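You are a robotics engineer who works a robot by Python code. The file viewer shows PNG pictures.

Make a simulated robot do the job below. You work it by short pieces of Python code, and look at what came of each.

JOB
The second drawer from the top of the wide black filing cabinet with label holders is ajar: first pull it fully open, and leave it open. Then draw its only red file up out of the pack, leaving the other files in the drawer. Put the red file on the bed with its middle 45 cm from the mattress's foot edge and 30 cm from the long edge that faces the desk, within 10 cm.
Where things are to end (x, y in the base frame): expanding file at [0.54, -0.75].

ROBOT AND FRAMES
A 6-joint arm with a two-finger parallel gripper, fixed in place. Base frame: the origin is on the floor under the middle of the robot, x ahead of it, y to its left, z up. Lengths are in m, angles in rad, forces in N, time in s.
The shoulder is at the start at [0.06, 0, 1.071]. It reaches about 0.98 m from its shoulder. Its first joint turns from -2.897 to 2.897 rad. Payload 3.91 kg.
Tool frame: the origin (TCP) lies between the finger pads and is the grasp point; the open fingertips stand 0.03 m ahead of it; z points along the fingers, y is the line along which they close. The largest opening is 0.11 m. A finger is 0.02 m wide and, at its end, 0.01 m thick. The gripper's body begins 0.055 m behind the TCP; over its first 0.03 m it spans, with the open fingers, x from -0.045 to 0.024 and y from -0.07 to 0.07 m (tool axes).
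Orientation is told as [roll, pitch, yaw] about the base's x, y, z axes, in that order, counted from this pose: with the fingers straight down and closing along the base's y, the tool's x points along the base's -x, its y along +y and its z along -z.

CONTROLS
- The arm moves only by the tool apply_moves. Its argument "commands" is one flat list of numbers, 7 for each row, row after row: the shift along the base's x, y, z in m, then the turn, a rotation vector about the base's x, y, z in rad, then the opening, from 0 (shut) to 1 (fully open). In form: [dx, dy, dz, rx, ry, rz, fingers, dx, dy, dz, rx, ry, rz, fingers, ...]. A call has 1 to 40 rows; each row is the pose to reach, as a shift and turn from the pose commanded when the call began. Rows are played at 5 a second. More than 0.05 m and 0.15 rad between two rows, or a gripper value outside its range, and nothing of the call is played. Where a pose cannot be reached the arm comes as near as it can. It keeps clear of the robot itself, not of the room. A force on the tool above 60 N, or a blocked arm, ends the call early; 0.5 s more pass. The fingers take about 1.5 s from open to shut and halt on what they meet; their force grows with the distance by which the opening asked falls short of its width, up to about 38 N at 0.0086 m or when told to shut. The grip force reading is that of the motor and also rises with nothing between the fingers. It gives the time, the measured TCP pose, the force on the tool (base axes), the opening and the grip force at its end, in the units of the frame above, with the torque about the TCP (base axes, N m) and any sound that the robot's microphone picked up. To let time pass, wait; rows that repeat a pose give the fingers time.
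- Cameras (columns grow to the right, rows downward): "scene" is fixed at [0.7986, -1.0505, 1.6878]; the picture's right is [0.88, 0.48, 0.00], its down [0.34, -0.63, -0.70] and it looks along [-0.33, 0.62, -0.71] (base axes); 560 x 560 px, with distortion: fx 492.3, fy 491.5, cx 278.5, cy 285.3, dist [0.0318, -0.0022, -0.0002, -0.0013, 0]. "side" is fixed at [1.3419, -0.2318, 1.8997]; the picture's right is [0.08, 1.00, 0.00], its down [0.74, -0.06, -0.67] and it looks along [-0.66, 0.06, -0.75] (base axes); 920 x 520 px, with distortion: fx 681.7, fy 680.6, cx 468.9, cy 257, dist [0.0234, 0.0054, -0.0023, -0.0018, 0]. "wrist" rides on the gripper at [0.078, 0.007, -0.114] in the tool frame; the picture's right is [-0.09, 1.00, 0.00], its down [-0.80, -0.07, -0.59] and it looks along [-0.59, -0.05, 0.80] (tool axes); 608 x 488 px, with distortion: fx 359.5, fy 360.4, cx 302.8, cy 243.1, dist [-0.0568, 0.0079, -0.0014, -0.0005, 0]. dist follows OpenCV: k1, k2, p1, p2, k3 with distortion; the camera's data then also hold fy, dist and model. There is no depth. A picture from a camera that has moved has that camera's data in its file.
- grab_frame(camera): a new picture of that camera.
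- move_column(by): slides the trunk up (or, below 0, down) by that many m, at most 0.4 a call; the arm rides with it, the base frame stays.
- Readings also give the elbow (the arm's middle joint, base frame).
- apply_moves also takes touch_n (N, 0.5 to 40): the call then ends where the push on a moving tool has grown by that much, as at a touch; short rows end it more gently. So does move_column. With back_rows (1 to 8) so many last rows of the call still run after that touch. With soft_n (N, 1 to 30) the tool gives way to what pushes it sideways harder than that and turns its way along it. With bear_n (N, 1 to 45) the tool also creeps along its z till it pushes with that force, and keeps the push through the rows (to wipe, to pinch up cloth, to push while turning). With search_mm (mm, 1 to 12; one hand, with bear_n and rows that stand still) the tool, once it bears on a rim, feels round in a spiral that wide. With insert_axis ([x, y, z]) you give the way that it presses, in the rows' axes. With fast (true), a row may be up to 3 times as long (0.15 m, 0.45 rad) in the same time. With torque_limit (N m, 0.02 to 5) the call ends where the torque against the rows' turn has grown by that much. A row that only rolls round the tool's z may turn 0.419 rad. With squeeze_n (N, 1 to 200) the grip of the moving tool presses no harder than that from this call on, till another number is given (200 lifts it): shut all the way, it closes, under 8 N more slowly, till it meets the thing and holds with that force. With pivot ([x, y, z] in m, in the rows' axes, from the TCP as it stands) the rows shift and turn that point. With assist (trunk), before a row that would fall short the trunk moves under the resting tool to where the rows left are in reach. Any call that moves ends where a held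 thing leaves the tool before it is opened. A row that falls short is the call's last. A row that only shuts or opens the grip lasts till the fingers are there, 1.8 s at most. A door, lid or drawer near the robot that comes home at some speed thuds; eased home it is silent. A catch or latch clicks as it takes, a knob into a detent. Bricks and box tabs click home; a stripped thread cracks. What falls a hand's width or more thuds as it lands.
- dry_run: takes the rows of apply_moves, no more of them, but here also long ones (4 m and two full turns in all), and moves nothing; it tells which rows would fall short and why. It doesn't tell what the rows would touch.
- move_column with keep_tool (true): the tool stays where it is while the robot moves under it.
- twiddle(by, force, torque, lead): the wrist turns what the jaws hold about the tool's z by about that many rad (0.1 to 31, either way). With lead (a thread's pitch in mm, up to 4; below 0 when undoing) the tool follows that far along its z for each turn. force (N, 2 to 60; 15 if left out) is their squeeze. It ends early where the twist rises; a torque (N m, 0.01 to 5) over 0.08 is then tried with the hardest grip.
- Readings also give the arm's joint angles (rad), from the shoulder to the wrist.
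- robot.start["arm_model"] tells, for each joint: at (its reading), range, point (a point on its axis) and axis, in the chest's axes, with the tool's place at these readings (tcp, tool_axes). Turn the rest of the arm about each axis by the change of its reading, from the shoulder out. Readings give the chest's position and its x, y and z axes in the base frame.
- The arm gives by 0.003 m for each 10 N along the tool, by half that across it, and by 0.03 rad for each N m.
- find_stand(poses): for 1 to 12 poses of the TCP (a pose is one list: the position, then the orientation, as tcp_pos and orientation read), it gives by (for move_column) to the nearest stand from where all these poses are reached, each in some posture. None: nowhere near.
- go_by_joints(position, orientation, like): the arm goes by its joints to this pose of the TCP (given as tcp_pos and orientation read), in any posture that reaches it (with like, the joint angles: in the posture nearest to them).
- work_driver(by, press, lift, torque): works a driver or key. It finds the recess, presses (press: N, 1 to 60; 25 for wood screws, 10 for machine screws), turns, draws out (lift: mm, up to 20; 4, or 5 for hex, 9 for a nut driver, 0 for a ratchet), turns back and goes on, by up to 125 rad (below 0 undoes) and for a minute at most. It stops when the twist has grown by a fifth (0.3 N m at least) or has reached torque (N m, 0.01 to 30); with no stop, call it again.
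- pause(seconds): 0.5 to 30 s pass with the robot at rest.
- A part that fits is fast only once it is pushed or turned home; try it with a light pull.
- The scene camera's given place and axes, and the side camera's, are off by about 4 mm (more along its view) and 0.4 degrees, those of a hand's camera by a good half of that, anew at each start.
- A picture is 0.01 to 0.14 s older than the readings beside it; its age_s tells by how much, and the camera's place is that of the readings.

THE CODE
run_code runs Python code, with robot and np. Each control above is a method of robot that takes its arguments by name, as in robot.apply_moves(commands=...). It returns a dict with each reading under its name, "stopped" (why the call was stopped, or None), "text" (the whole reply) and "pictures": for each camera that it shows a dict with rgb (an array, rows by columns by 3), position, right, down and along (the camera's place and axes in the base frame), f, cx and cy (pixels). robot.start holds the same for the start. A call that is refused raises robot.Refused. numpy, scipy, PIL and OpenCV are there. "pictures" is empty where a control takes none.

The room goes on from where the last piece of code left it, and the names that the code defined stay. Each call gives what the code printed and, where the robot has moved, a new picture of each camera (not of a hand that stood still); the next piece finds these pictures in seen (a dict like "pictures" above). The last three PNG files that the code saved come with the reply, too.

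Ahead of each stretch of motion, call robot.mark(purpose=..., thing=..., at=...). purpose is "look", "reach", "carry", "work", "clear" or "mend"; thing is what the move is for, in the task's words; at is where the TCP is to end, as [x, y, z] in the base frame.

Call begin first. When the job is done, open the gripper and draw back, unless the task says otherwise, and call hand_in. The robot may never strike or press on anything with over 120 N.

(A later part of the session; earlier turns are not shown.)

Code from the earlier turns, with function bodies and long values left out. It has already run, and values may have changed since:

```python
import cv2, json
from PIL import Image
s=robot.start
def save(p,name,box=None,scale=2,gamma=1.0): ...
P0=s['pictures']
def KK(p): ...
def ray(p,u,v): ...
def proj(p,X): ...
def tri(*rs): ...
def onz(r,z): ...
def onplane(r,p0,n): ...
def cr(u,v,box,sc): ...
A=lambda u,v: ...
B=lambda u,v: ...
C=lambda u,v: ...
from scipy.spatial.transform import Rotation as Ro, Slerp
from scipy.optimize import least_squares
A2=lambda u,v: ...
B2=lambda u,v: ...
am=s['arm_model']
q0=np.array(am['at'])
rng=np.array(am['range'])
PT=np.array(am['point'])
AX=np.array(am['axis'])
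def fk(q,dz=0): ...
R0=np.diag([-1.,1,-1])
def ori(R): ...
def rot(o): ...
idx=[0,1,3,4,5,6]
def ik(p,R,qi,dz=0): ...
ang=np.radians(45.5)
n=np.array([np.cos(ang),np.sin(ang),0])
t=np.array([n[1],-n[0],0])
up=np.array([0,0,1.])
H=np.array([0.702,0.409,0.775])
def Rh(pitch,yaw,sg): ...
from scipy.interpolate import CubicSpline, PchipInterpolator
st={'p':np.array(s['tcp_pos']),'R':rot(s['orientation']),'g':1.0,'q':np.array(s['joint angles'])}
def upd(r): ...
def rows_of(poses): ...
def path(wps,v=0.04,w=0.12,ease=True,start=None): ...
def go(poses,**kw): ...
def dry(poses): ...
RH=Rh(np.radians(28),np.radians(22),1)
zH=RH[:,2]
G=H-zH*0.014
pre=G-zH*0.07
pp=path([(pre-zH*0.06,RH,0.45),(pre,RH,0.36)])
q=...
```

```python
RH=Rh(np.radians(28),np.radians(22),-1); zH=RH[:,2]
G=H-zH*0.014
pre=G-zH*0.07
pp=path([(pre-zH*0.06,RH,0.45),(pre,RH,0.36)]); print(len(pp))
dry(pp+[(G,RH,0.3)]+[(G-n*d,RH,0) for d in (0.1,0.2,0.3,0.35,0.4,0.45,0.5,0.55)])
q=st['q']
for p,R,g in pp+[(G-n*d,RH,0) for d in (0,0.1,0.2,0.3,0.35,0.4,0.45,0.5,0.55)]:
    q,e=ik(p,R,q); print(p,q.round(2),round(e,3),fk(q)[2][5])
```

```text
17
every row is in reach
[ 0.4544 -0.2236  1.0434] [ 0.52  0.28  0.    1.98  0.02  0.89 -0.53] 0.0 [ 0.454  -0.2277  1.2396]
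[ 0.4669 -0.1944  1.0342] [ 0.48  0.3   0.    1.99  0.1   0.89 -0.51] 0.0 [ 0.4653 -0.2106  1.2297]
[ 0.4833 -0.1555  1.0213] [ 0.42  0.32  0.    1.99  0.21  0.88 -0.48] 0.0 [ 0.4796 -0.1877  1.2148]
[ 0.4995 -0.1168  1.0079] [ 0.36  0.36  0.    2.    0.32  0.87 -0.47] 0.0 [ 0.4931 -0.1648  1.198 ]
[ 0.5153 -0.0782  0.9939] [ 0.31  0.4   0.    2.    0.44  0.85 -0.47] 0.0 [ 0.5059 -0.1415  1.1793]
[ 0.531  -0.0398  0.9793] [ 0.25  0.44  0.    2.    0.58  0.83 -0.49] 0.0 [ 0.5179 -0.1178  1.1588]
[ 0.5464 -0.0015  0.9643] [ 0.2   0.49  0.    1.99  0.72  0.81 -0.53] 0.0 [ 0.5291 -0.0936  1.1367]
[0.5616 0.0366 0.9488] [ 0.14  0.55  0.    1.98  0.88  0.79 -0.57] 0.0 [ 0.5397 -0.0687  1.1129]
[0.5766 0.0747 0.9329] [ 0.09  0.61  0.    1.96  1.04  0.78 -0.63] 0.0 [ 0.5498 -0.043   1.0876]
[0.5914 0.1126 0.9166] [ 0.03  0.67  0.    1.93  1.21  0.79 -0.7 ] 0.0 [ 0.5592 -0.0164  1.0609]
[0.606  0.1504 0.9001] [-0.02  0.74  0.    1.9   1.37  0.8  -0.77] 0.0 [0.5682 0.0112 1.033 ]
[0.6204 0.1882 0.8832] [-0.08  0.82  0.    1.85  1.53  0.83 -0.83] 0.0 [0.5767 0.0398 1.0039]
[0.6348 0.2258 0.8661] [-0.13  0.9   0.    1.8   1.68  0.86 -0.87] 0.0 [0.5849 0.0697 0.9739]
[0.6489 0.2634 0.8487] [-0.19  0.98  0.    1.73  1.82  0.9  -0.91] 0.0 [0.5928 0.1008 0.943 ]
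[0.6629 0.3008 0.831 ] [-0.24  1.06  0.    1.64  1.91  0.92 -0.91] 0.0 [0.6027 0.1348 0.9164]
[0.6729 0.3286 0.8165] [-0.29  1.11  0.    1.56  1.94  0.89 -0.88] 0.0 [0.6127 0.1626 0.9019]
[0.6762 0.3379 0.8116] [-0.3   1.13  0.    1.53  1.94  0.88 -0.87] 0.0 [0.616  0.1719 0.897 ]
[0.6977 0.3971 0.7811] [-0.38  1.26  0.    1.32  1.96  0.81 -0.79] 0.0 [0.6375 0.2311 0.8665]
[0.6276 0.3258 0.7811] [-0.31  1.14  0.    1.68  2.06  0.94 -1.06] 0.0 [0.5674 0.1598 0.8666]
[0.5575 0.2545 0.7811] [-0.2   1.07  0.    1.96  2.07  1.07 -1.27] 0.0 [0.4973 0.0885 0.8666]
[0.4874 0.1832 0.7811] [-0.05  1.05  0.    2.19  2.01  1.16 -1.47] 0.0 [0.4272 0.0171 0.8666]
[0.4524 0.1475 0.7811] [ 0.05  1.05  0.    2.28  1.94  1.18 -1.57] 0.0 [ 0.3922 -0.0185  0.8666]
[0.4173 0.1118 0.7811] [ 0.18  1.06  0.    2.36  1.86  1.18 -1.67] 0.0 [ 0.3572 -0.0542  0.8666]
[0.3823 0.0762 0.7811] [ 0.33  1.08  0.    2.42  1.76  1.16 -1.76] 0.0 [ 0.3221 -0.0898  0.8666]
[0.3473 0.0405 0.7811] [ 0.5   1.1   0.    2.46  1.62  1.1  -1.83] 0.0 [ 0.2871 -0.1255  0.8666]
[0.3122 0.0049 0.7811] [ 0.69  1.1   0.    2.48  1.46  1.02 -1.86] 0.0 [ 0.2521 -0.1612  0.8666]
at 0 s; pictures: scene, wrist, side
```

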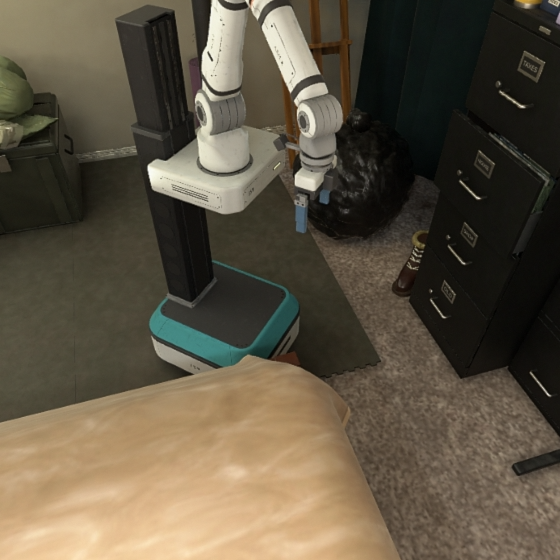

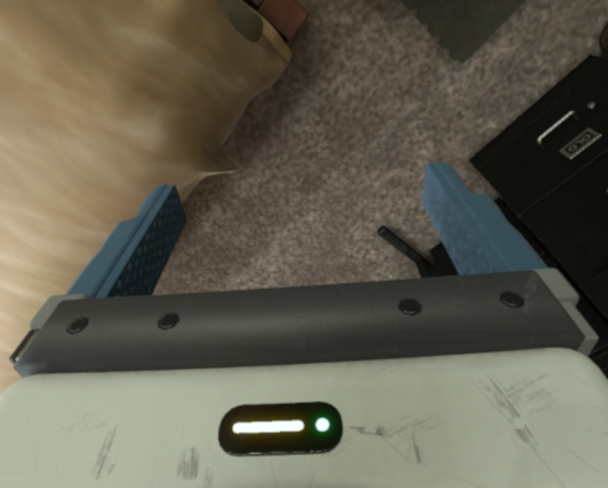

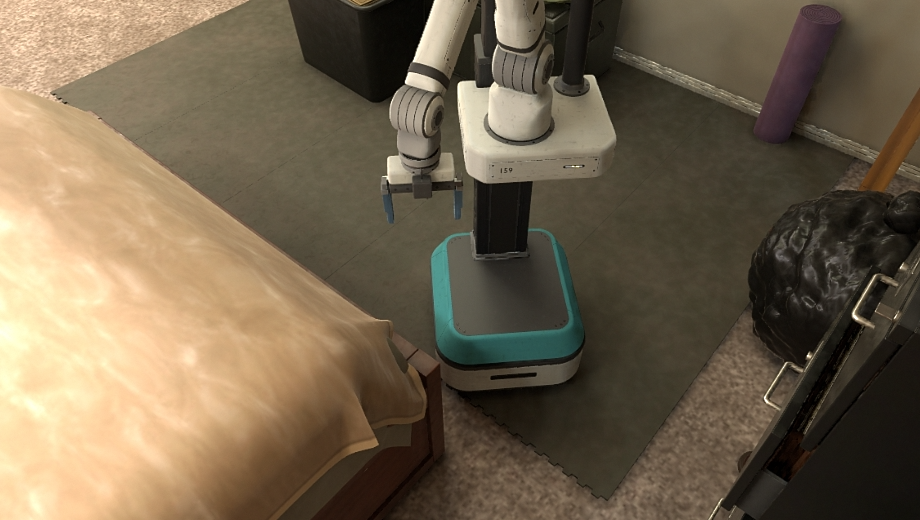

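```python
robot.mark(purpose='reach',thing='handle of the second drawer from the top',at=G.tolist())
pre=G-zH*0.05
r=go(path([(pre-zH*0.07,RH,0.45),(pre,RH,0.32)]))
```

```text
time_s: 4.8
tcp_pos: [0.6838, 0.3544, 0.8011]
orientation: [1.112, 0.176, -0.434]
wrist_force: [0.3, 0.7, 0.2]
torque: [0.02, -0.04, 0.02]
opening: 0.0346
finger_force: 0.0
joint angles: [-0.312, 1.171, 0.0, 1.485, 1.953, 0.873, -0.874]
elbow: [0.4243, 0.12, 1.1932]
joints allow a turn about the tool's z of: [3.84, -2.094]
trunk travel left (down, up): [-0.496, 0.114]
chest position: [-0.0003, -0.0006, 1.0802]
chest axes: [[1.0, 0.0004, -0.0004], [-0.0004, 1.0, 0.0], [0.0004, 0.0, 1.0]]
at 5 s; pictures: scene, wrist, side
```

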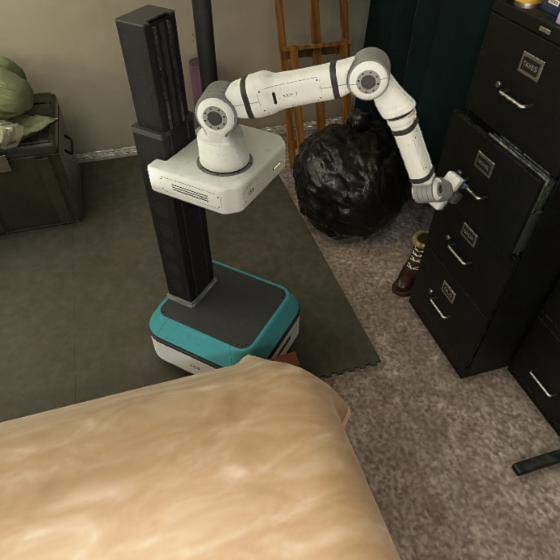

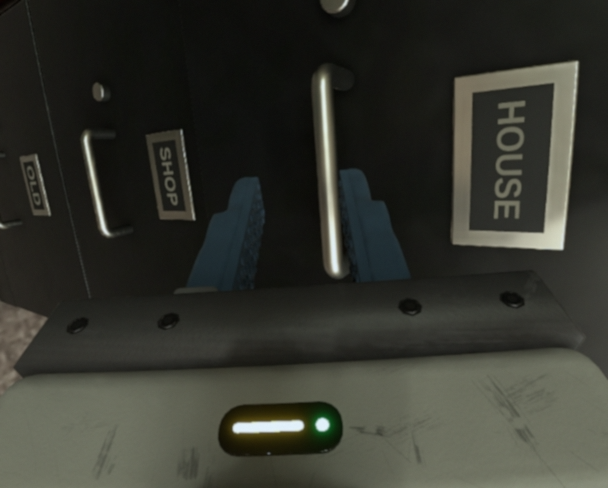

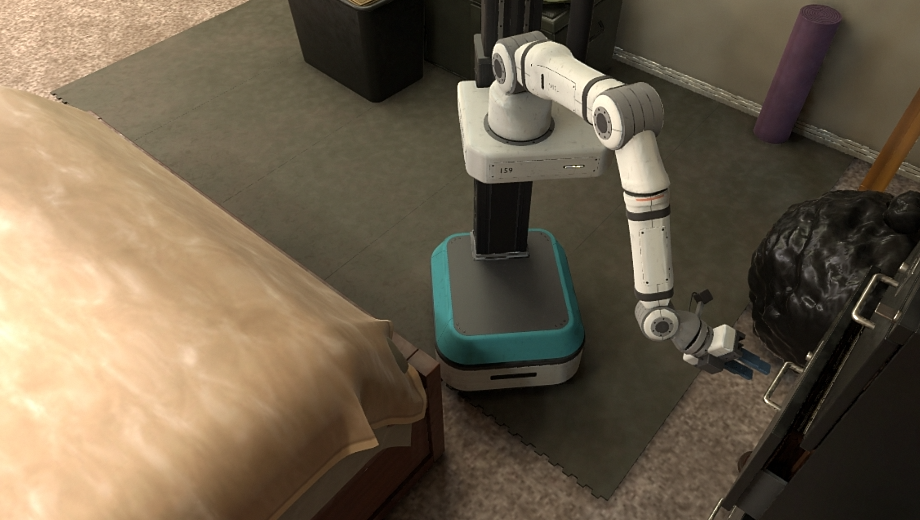

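```python
P1=dict(seen)
print(pre,st['p'],Ro.from_matrix(st['R']@RH.T).as_rotvec())
def overlay(p,pts,name,box=None,scale=2,gamma=0.7):
    im=p['rgb']; box=box or (0,0,im.shape[1],im.shape[0])
    im=cv2.resize(im[box[1]:box[3],box[0]:box[2]],None,fx=scale,fy=scale,interpolation=cv2.INTER_CUBIC)
    im=np.ascontiguousarray((255*(im/255.)**gamma).astype(np.uint8))
    if len(pts):
      for u,v in proj(p,np.array(pts)):
        cv2.circle(im,(int(round((u-box[0]+.5)*scale-.5)),int(round((v-box[1]+.5)*scale-.5))),3,(0,255,0),-1)
    Image.fromarray(im).save(name)
def tips():
    o=st['r']['opening']/2
    return [st['p']+st['R']@np.array([x,sg*y,0.03]) for x in(-.01,.01) for y in (o,o+.01) for sg in(1,-1)]
pts=tips()+[H+t*0.052,H-t*0.052,H]
overlay(P1['wrist'],pts,'a.png',(150,0,600,300),3)
overlay(P1['side'],pts,'b.png',(700,320,830,430),9)
overlay(P1['scene'],pts,'c.png',(420,135,510,225),11)
```

```text
[0.6824 0.3548 0.8029] [0.6838 0.3544 0.8011] [-0.001  -0.0004  0.0001]
at 5 s; pictures: a.png, b.png, c.png
```

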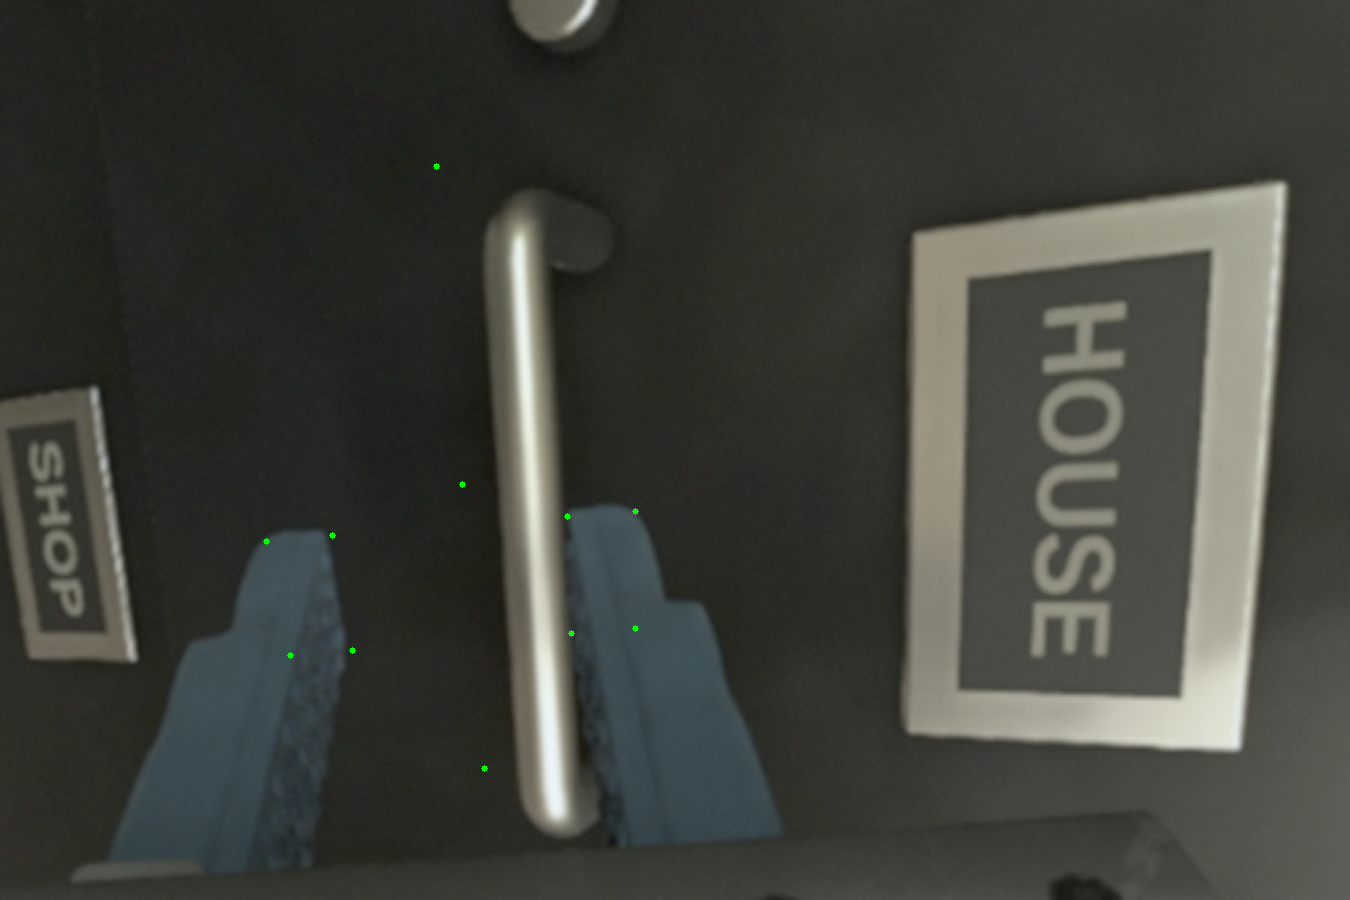

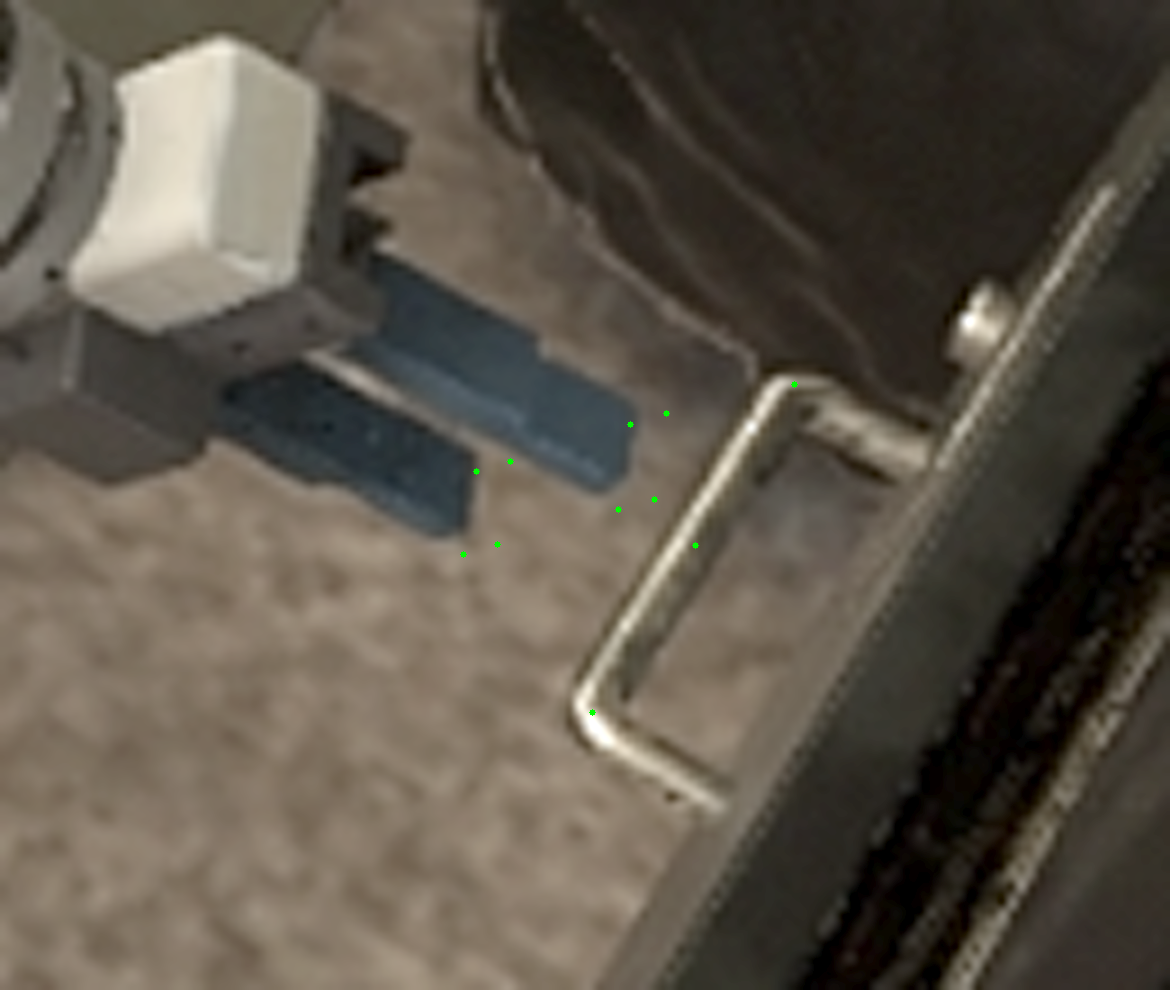

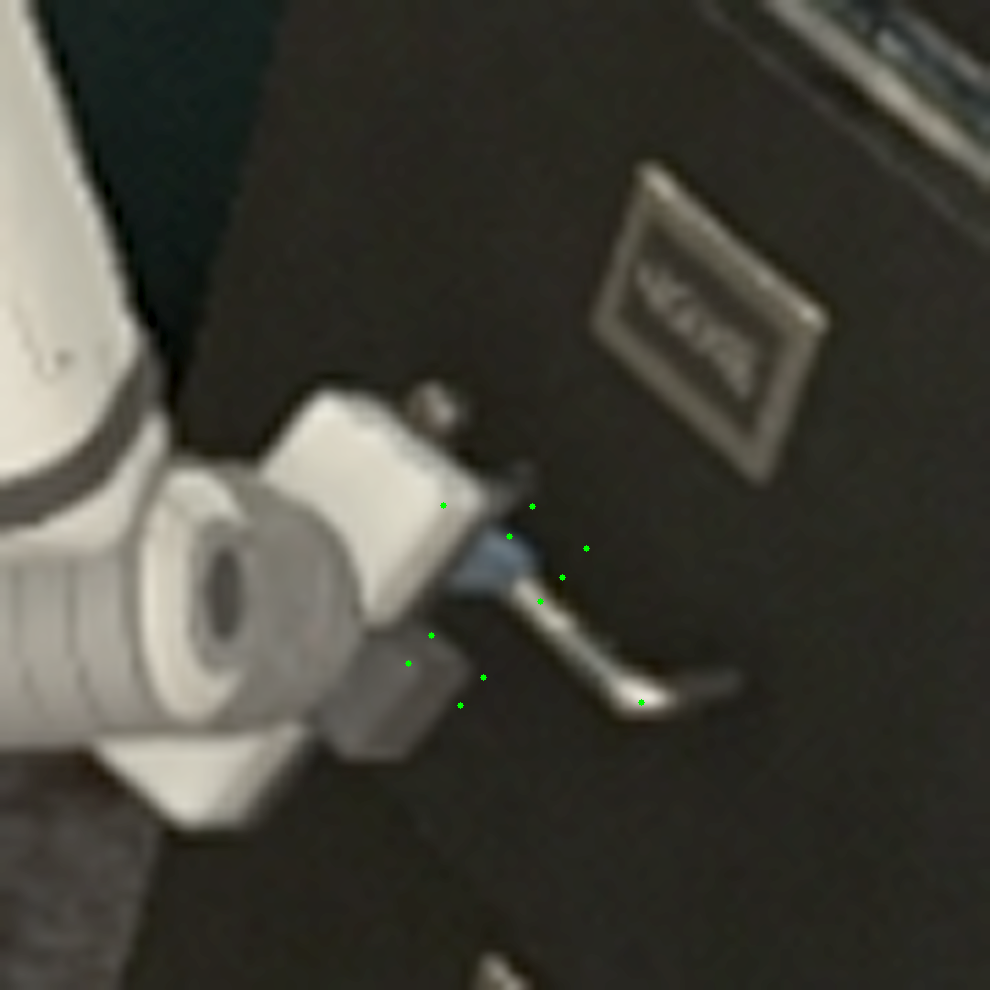

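```python
OFF={'side':(4.0,0.9),'scene':(4.3,-1.0),'wrist':(1,1.5)}
def cam(P,c):
    p=dict(P[c]); p['cx']=p['cx']-OFF[c][0]; p['cy']=p['cy']-OFF[c][1]; return p
Wc=lambda u,v: ray(cam(P1,'wrist'),*cr(u,v,(150,0),3))
Sd=lambda u,v: ray(cam(P1,'side'),*cr(u,v,(700,320),9))
Sc=lambda u,v: ray(cam(P1,'scene'),*cr(u,v,(420,135),11))
A=lambda u,v: ray(cam(P0,'scene'),*cr(u,v,(380,0),4))
B=lambda u,v: ray(cam(P0,'side'),*cr(u,v,(680,200),4))
def show(name,*rs):
    X,e=tri(*rs); print(name,X,'n,t',round(X@n,4),round(X@t,4),e); return X
a=show('far',Wc(517,228),Sd(792,395),A(318,722))
b=show('near',Wc(552,803),Sd(603,715),A(394,795))
show('far ws',Wc(517,228),Sd(792,395));show('near ws',Wc(552,803),Sd(603,715))
show('root far',Wc(582,238),Sd(920,455))
show('label tl',Wc(1285,182),Sc(648,163))
show('label tr',Wc(1240,749),Sc(828,318))
show('label bl',Wc(914,233),Sc(591,325))
show('label br',Wc(907,733),Sc(762,485))
show('front top far',A(296,438),B(767,262));show('front top near',A(641,728),B(370,931))
```

```text
far [0.6765 0.4427 0.7859] n,t 0.7899 0.1722 [0.0014 0.0014 0.002 ]
near [0.7503 0.3723 0.7855] n,t 0.7914 0.2742 [0.0011 0.0032 0.0024]
far ws [0.6777 0.4431 0.7865] n,t 0.791 0.1728 [0.0007 0.0007]
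near ws [0.7497 0.3725 0.7871] n,t 0.7911 0.2737 [0.0019 0.0019]
root far [0.695  0.463  0.7873] n,t 0.8174 0.1712 [0.001 0.001]
label tl [0.7003 0.4553 0.8961] n,t 0.8156 0.1804 [0.0002 0.0002]
label tr [0.7606 0.3965 0.8963] n,t 0.8159 0.2646 [0.0006 0.0006]
label bl [0.6996 0.4541 0.8455] n,t 0.8142 0.1807 [0.0005 0.0005]
label br [0.7596 0.3953 0.8449] n,t 0.8144 0.2648 [0.0011 0.0011]
front top far [0.5782 0.5844 0.944 ] n,t 0.8221 0.0028 [0.0016 0.0016]
front top near [0.8864 0.2785 0.9395] n,t 0.8199 0.4371 [0.0005 0.0005]
at 5 s; pictures: none, as the robot has not moved
```

```python
H=0.790*n+0.223*t+0.786*up
G=H-zH*0.016
robot.mark(purpose='reach',thing='handle of the second drawer from the top',at=G.tolist())
r=go(path([(G-zH*0.025,RH,0.24),(G,RH,0.22)],v=0.012,ease=False),touch_n=6)
if not r['stopped']:
    r=go([(st['p'],st['R'],0)])
```

```text
time_s: 7.2
tcp_pos: [0.708, 0.3927, 0.7931]
orientation: [1.112, 0.176, -0.432]
wrist_force: [-0.3, -0.8, 0.1]
torque: [-0.01, 0.01, 0.0]
opening: 0.0252
finger_force: 0.1
joint angles: [-0.36, 1.243, 0.0, 1.321, 1.923, 0.817, -0.77]
elbow: [0.4267, 0.1382, 1.167]
joints allow a turn about the tool's z of: [3.665, -2.269]
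trunk travel left (down, up): [-0.496, 0.114]
chest position: [-0.0004, -0.0005, 1.0802]
chest axes: [[1.0, 0.0003, -0.0003], [-0.0003, 1.0, -0.0001], [0.0003, 0.0001, 1.0]]
time_s: 7.9
tcp_pos: [0.7079, 0.3926, 0.7928]
orientation: [1.11, 0.178, -0.434]
wrist_force: [-0.8, -0.5, 0.1]
mean force: [-0.08, 0.21, 0.02]
torque: [-0.09, 0.02, 0.01]
opening: 0.0109
finger_force: 38.3
joint angles: [-0.36, 1.244, 0.0, 1.321, 1.923, 0.817, -0.768]
elbow: [0.4267, 0.1382, 1.167]
joints allow a turn about the tool's z of: [3.665, -2.269]
trunk travel left (down, up): [-0.496, 0.114]
chest position: [-0.0004, -0.0005, 1.0802]
chest axes: [[1.0, 0.0003, -0.0003], [-0.0003, 1.0, -0.0001], [0.0003, 0.0001, 1.0]]
at 8 s; pictures: scene, wrist, side
```

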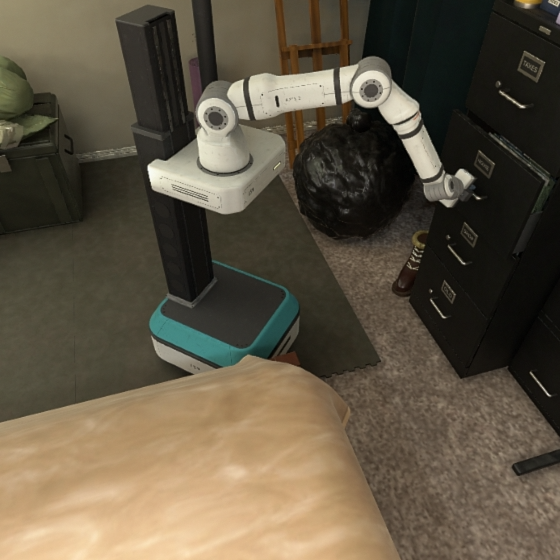

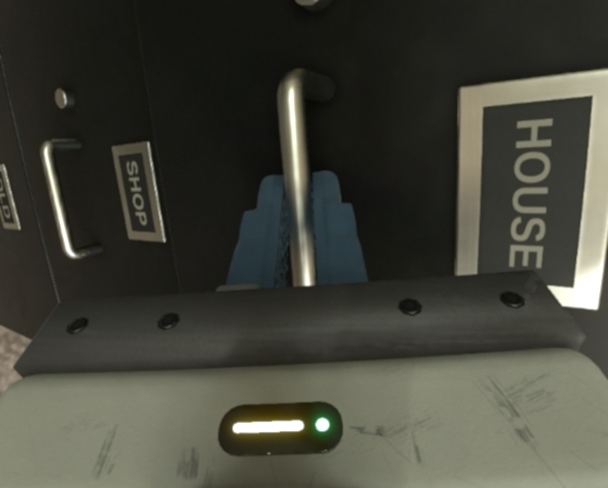

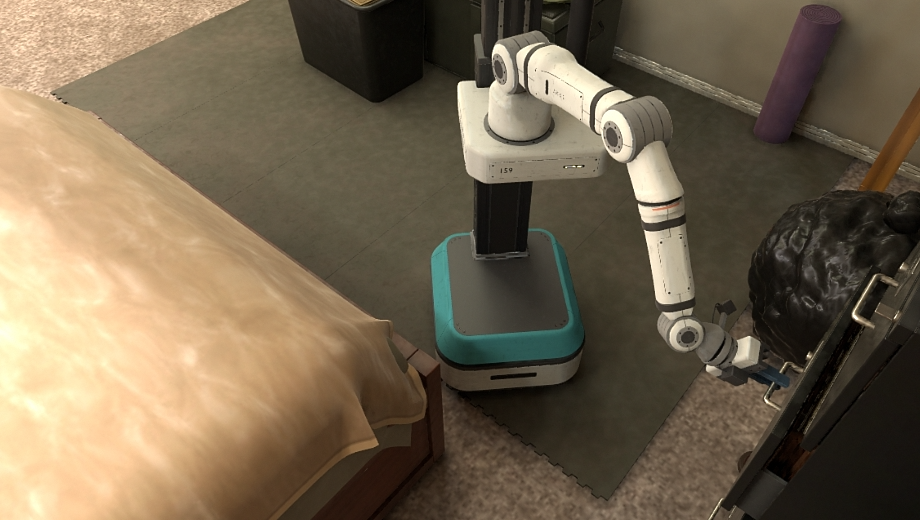

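```python
P2=dict(seen)
ang=np.radians(45.3); n=np.array([np.cos(ang),np.sin(ang),0]); t=np.array([n[1],-n[0],0])
G0=st['p'].copy()
robot.mark(purpose='work',thing='second drawer from the top: pull it fully open',at=(G0-n*0.42).tolist())
r=go(path([(G0-n*0.16,st['R'],0)],v=0.015))
f=np.array(r['wrist_force']);print(f@n,f@t,f[2])
```

```text
time_s: 10.6
tcp_pos: [0.5947, 0.2807, 0.7945]
orientation: [1.112, 0.173, -0.438]
wrist_force: [0.2, 3.1, 0.0]
torque: [-0.05, -0.18, -0.18]
opening: 0.0108
finger_force: 37.9
joint angles: [-0.223, 1.073, 0.0, 1.862, 2.051, 1.016, -1.176]
elbow: [0.4209, 0.0827, 1.2293]
joints allow a turn about the tool's z of: [4.014, -1.745]
trunk travel left (down, up): [-0.496, 0.114]
chest position: [-0.0005, -0.0005, 1.0802]
chest axes: [[1.0, 0.0003, -0.0002], [-0.0003, 1.0, -0.0001], [0.0002, 0.0001, 1.0]]
2.3441573095683776 -2.0383636839379635 0.0
at 11 s; pictures: scene, wrist, side
```

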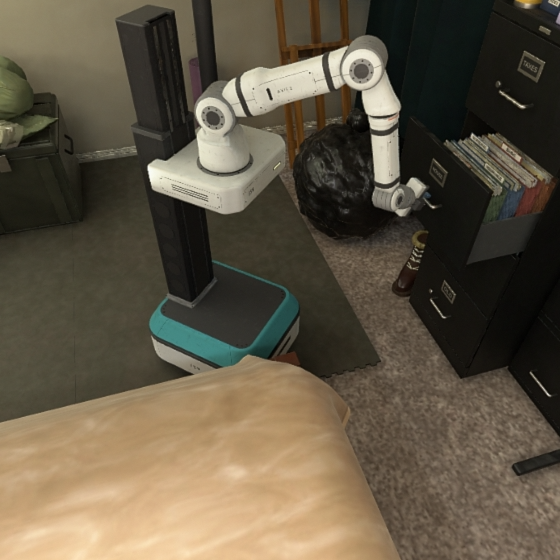

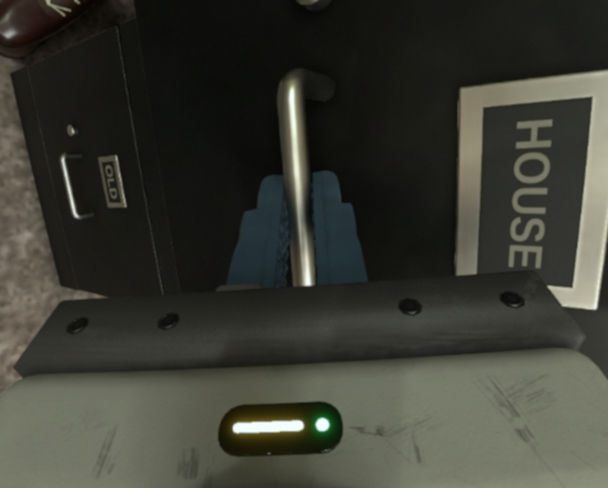

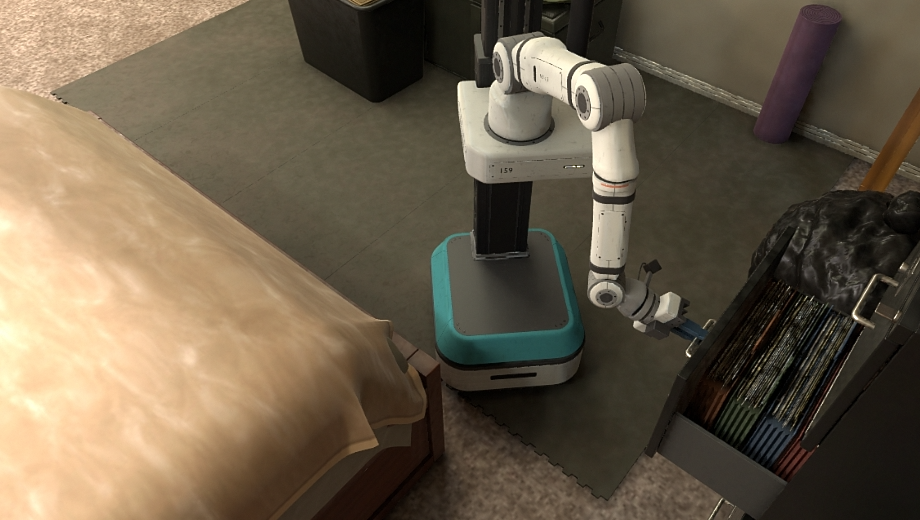

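```python
P3=dict(seen)
ang=np.radians(44.9); n=np.array([np.cos(ang),np.sin(ang),0]); t=np.array([n[1],-n[0],0])
p=st['p'].copy()
r=go([(p-n*d,st['R'],0) for d in np.arange(0.01,0.341,0.01)],touch_n=14)
f=np.array(r['wrist_force']);print(f@n,f@t,f[2],(G0-st['p'])@n)
```

```text
time_s: 22.1
tcp_pos: [0.4099, 0.0962, 0.7943]
orientation: [1.114, 0.176, -0.433]
wrist_force: [3.8, 1.3, 0.5]
torque: [-0.01, -0.03, -0.01]
opening: 0.0108
finger_force: 37.9
joint angles: [0.264, 1.044, 0.0, 2.382, 1.784, 1.164, -1.686]
elbow: [0.4132, -0.0971, 1.2425]
joints allow a turn about the tool's z of: [4.538, -1.222]
trunk travel left (down, up): [-0.496, 0.114]
chest position: [-0.0004, -0.0006, 1.0802]
chest axes: [[1.0, 0.0001, -0.0004], [-0.0001, 1.0, 0.0], [0.0004, 0.0, 1.0]]
stopped in row 28: the force on the tool changed by as much as was asked; the commanded pose now lies on the row's line, as far along as the tool got
3.609324425235495 1.7614701795371 0.5 0.42030560519107063
at 22 s; pictures: scene, wrist, side
```

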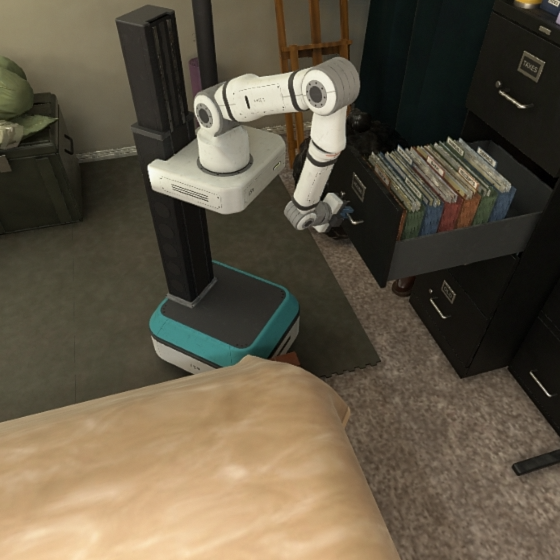

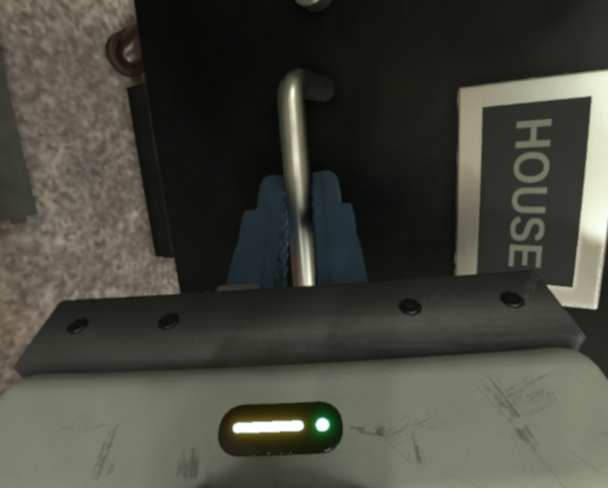

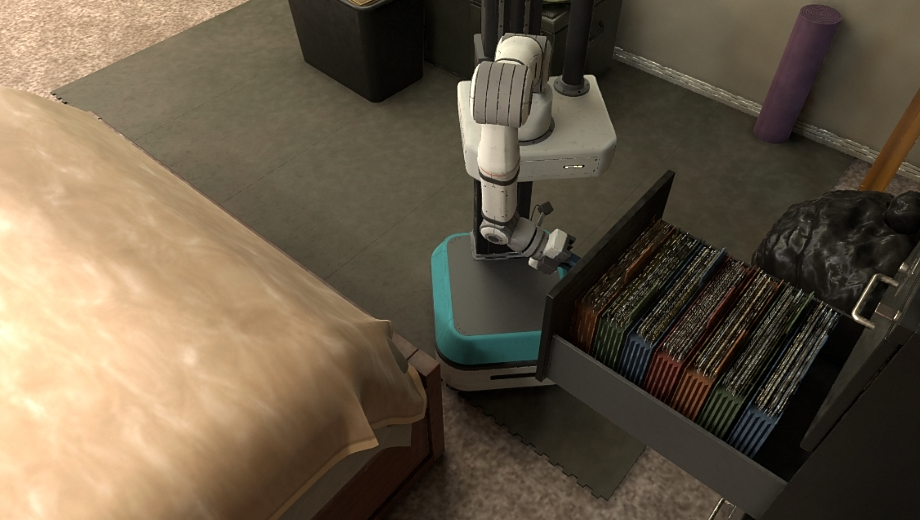

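```python
P4=dict(seen)
def avg(c,k=6):
    fr=[robot.grab_frame(camera=c)['pictures'][c] for i in range(k)]
    p=dict(fr[0]); p['rgb']=np.mean([f['rgb'] for f in fr],0).round().astype(np.uint8); return p
overlay(P4['scene'],[],'a.png',(330,100,560,300),6,0.6)
overlay(P4['side'],[],'b.png',(520,160,880,520),4,0.6)
overlay(P4['side'],[],'c.png',(615,235,795,425),8,0.6)
```

```text
at 22 s; pictures: a.png, b.png, c.png
```

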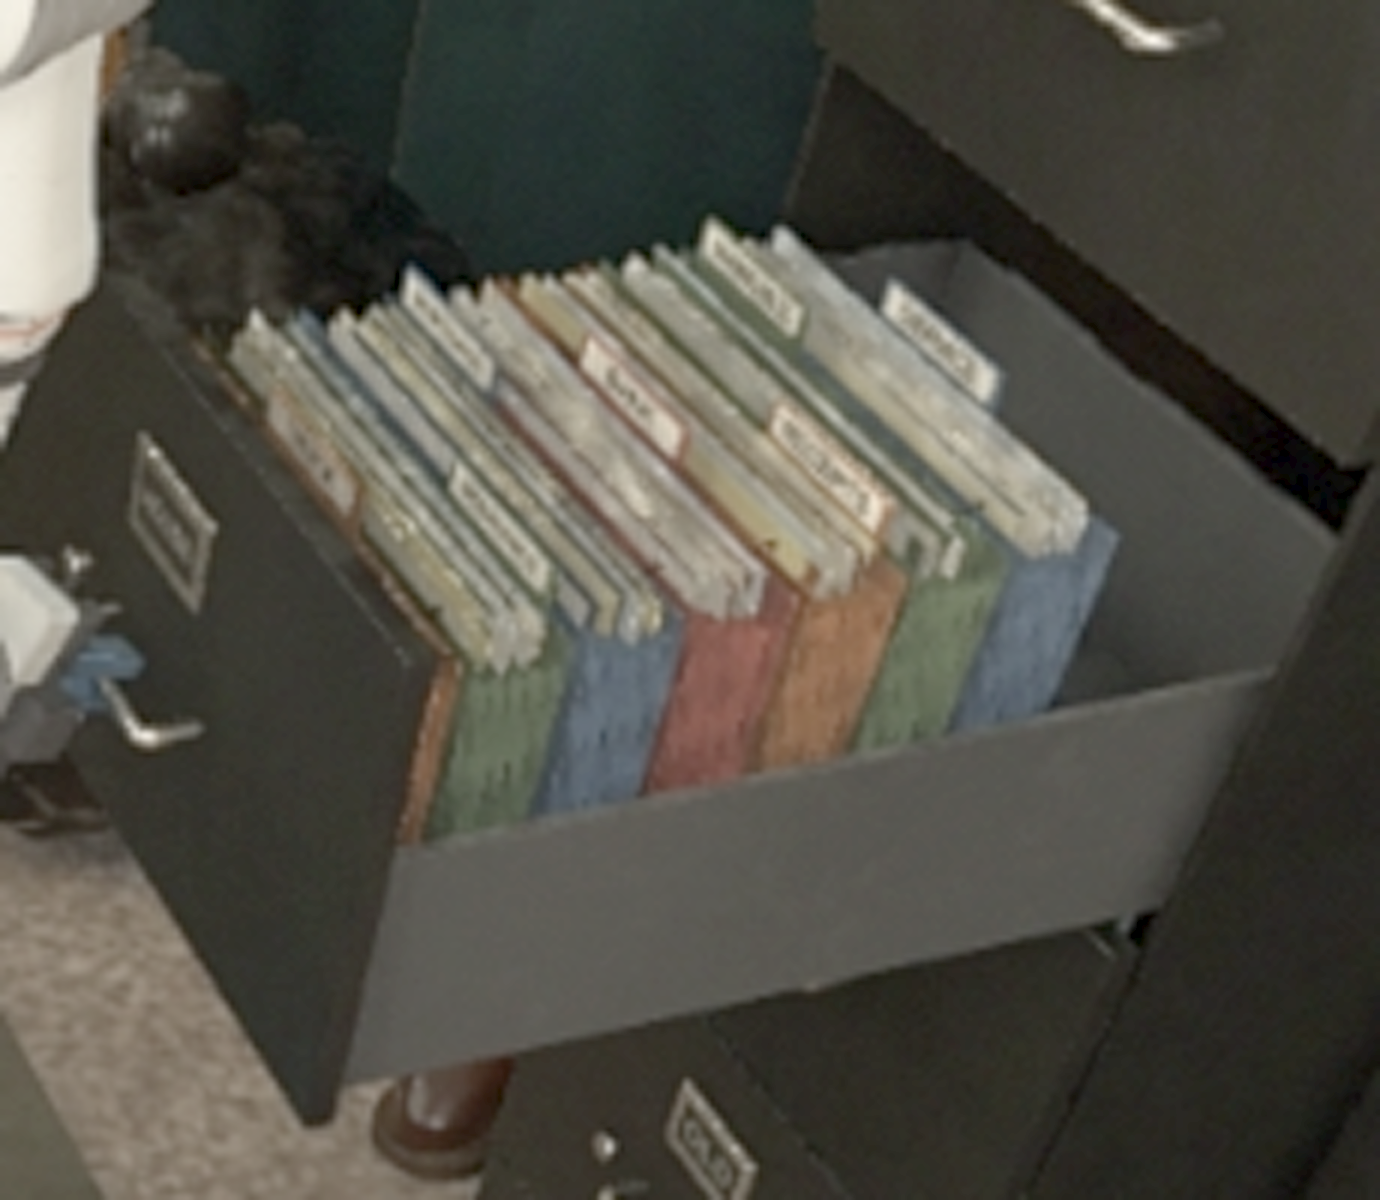

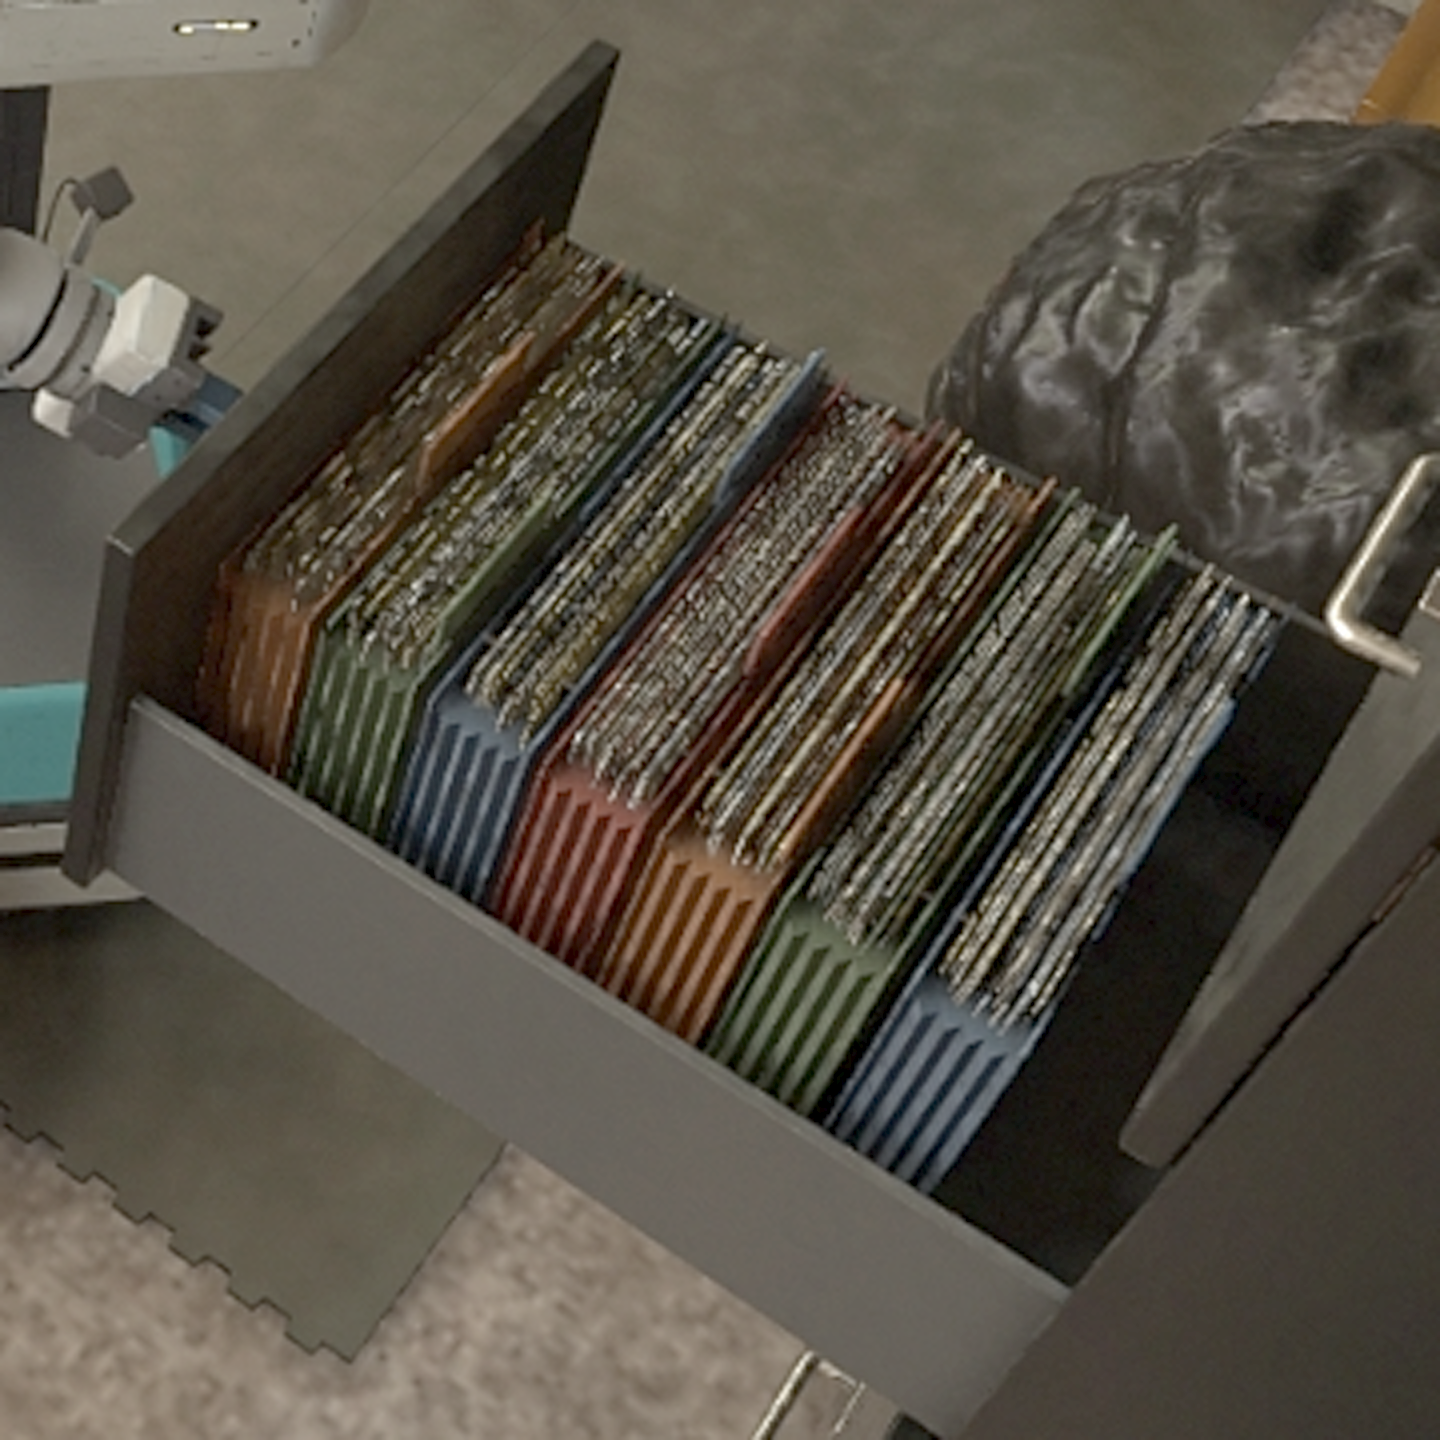

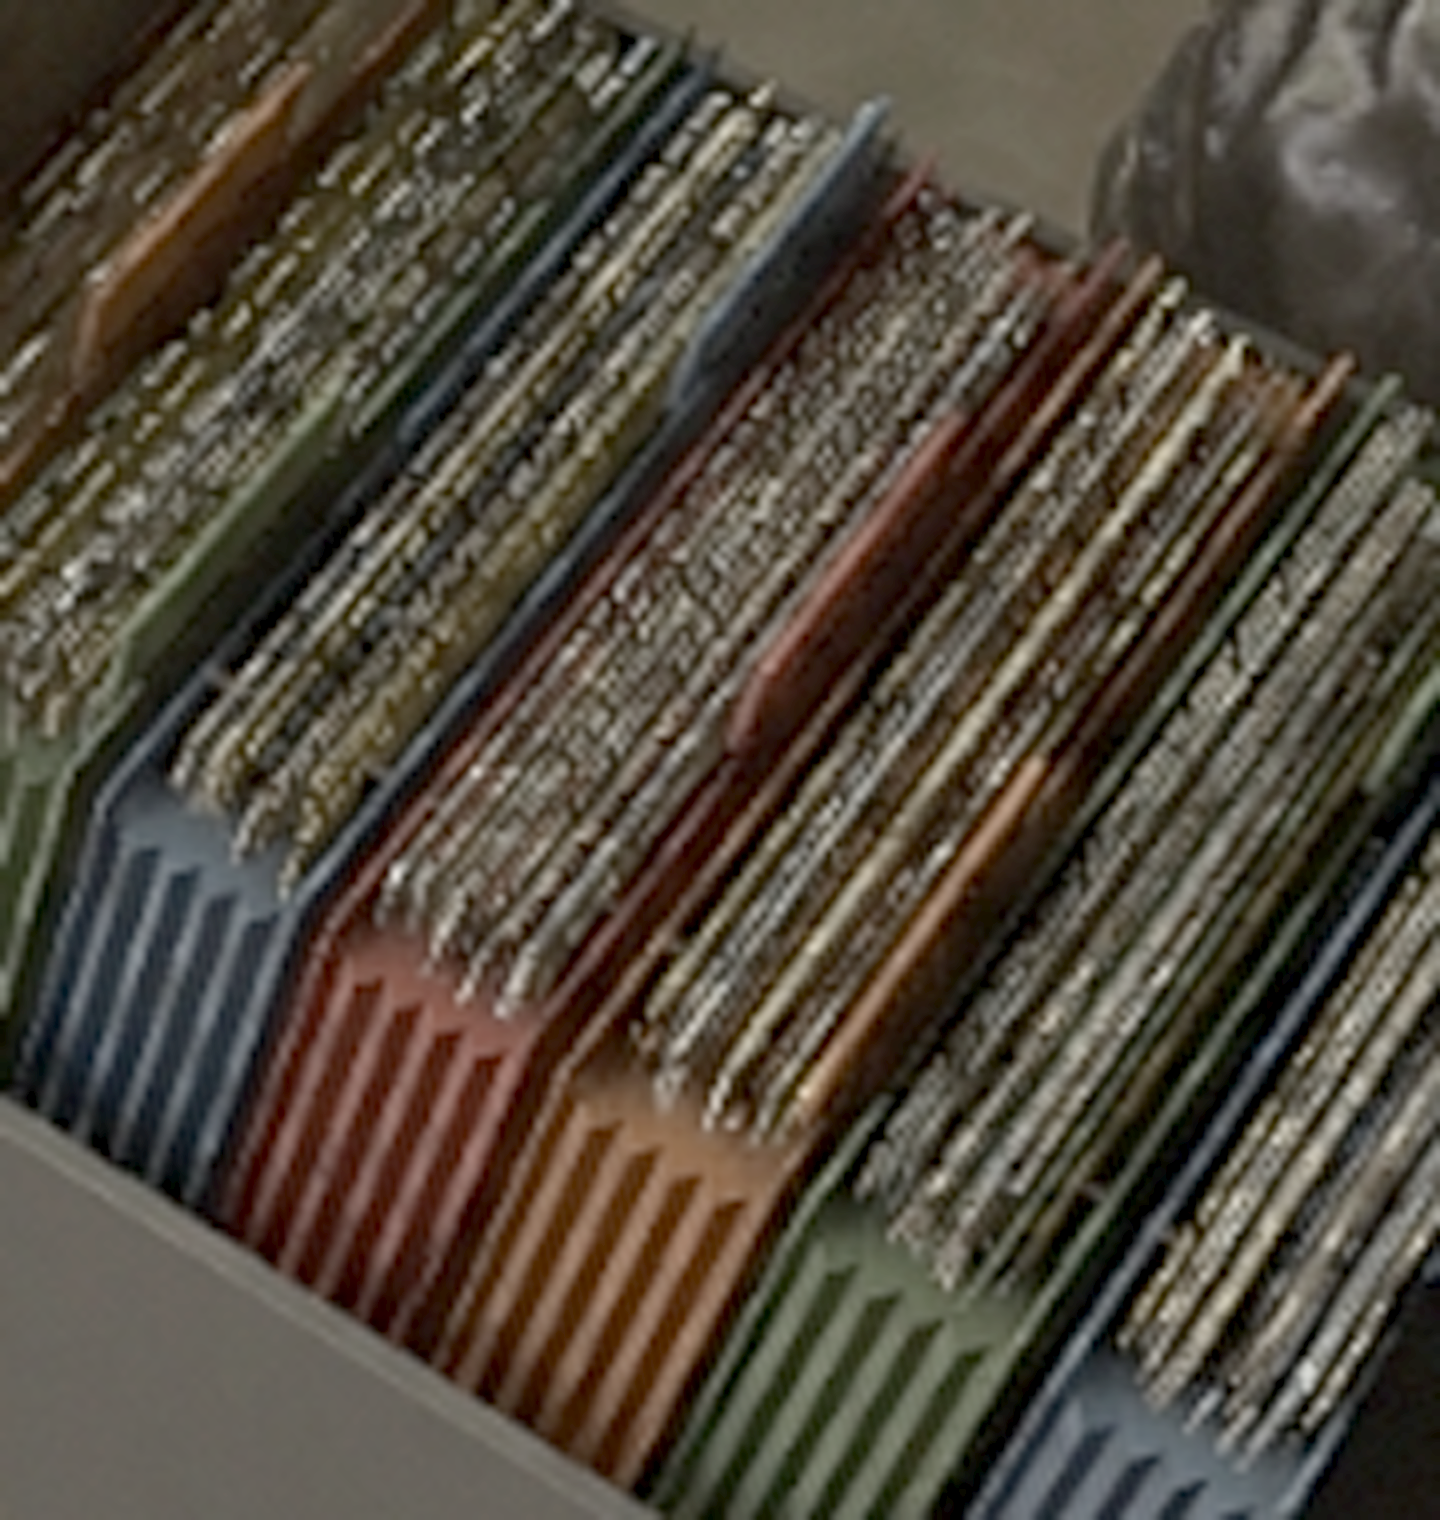

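```python
ang=np.radians(45.0); n=np.array([np.cos(ang),np.sin(ang),0]); t=np.array([n[1],-n[0],0])
Sc=lambda u,v: ray(cam(P4,'scene'),*cr(u,v,(330,100),6))
Sd=lambda u,v: ray(cam(P4,'side'),*cr(u,v,(615,235),8))
Sb=lambda u,v: ray(cam(P4,'side'),*cr(u,v,(520,160),4))
show('tab far top',Sc(597,335),Sd(957,415))
show('tab near top',Sc(692,425),Sd(757,678))
show('tab near bot',Sc(680,460),Sd(735,745))
show('red front near top',Sc(686,612),Sd(322,935))
show('red back near top',Sc(797,592),Sd(537,1035))
show('orange back near top',Sc(906,572),Sd(783,1165))
show('blue last back near top',Sc(1118,533),Sb(1037,1045))
show('orange tab near top',Sc(893,497),Sd(815,1075))
show('orange tab far top',Sc(782,402),Sd(1040,760))
show('blue tab far top',Sc(413,266),Sd(882,100))
show('drawer front near top',Sc(410,663),Sb(108,540))
show('drawer side top front',Sc(393,848),Sb(135,698))
def nt(X): return np.array([X@n,X@t,X[2]])
for nm,uv in dict(blue_f=(103,800),blue_b=(293,908),red_f=(322,935),red_b=(537,1035),or_f=(565,1068),or_b=(783,1165),gr_f=(812,1200),red_f_far=(930,162),red_b_far=(1122,242),or_f_far=(1158,260),or_b_far=(1348,357),gr_f_far=(1393,378)).items(): print(nm,nt(onz(Sd(*uv),0.905)))
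print(nt(st['p']))
```

```text
tab far top [0.5771 0.3388 0.9046] n,t 0.6477 0.1685 [0.0026 0.0026]
tab near top [0.6447 0.2692 0.907 ] n,t 0.6462 0.2655 [0.0017 0.0017]
tab near bot [0.645  0.2705 0.8849] n,t 0.6474 0.2649 [0.0036 0.0036]
red front near top [0.6789 0.1683 0.8713] n,t 0.5991 0.3611 [0.0041 0.0041]
red back near top [0.7174 0.2034 0.8777] n,t 0.6512 0.3635 [0.0002 0.0002]
orange back near top [0.7566 0.2449 0.8783] n,t 0.7082 0.3618 [0.0022 0.0022]
blue last back near top [0.8381 0.3311 0.8735] n,t 0.8268 0.3585 [0.0017 0.0017]
orange tab near top [0.7446 0.2498 0.9062] n,t 0.7032 0.3499 [0.0043 0.0043]
orange tab far top [0.6733 0.3245 0.9018] n,t 0.7056 0.2466 [0.0025 0.0025]
blue tab far top [0.4765 0.3555 0.906 ] n,t 0.5883 0.0855 [0.0007 0.0007]
drawer front near top [ 0.5944 -0.0224  0.9427] n,t 0.4045 0.4362 [0.0007 0.0007]
drawer side top front [0.6007 0.0002 0.8275] n,t 0.4249 0.4247 [0.0003 0.0003]
blue_f [0.5517 0.3901 0.905 ]
blue_b [0.5984 0.3882 0.905 ]
red_f [0.6067 0.3903 0.905 ]
red_b [0.6547 0.3833 0.905 ]
or_f [0.6632 0.3869 0.905 ]
or_b [0.7095 0.3789 0.905 ]
gr_f [0.718  0.3828 0.905 ]
red_f_far [0.6061 0.0951 0.905 ]
red_b_far [0.653  0.0896 0.905 ]
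or_f_far [0.662  0.0895 0.905 ]
or_b_far [0.7092 0.0896 0.905 ]
gr_f_far [0.7198 0.0891 0.905 ]
[0.3579 0.2218 0.7943]
at 22 s; pictures: none, as the robot has not moved
```

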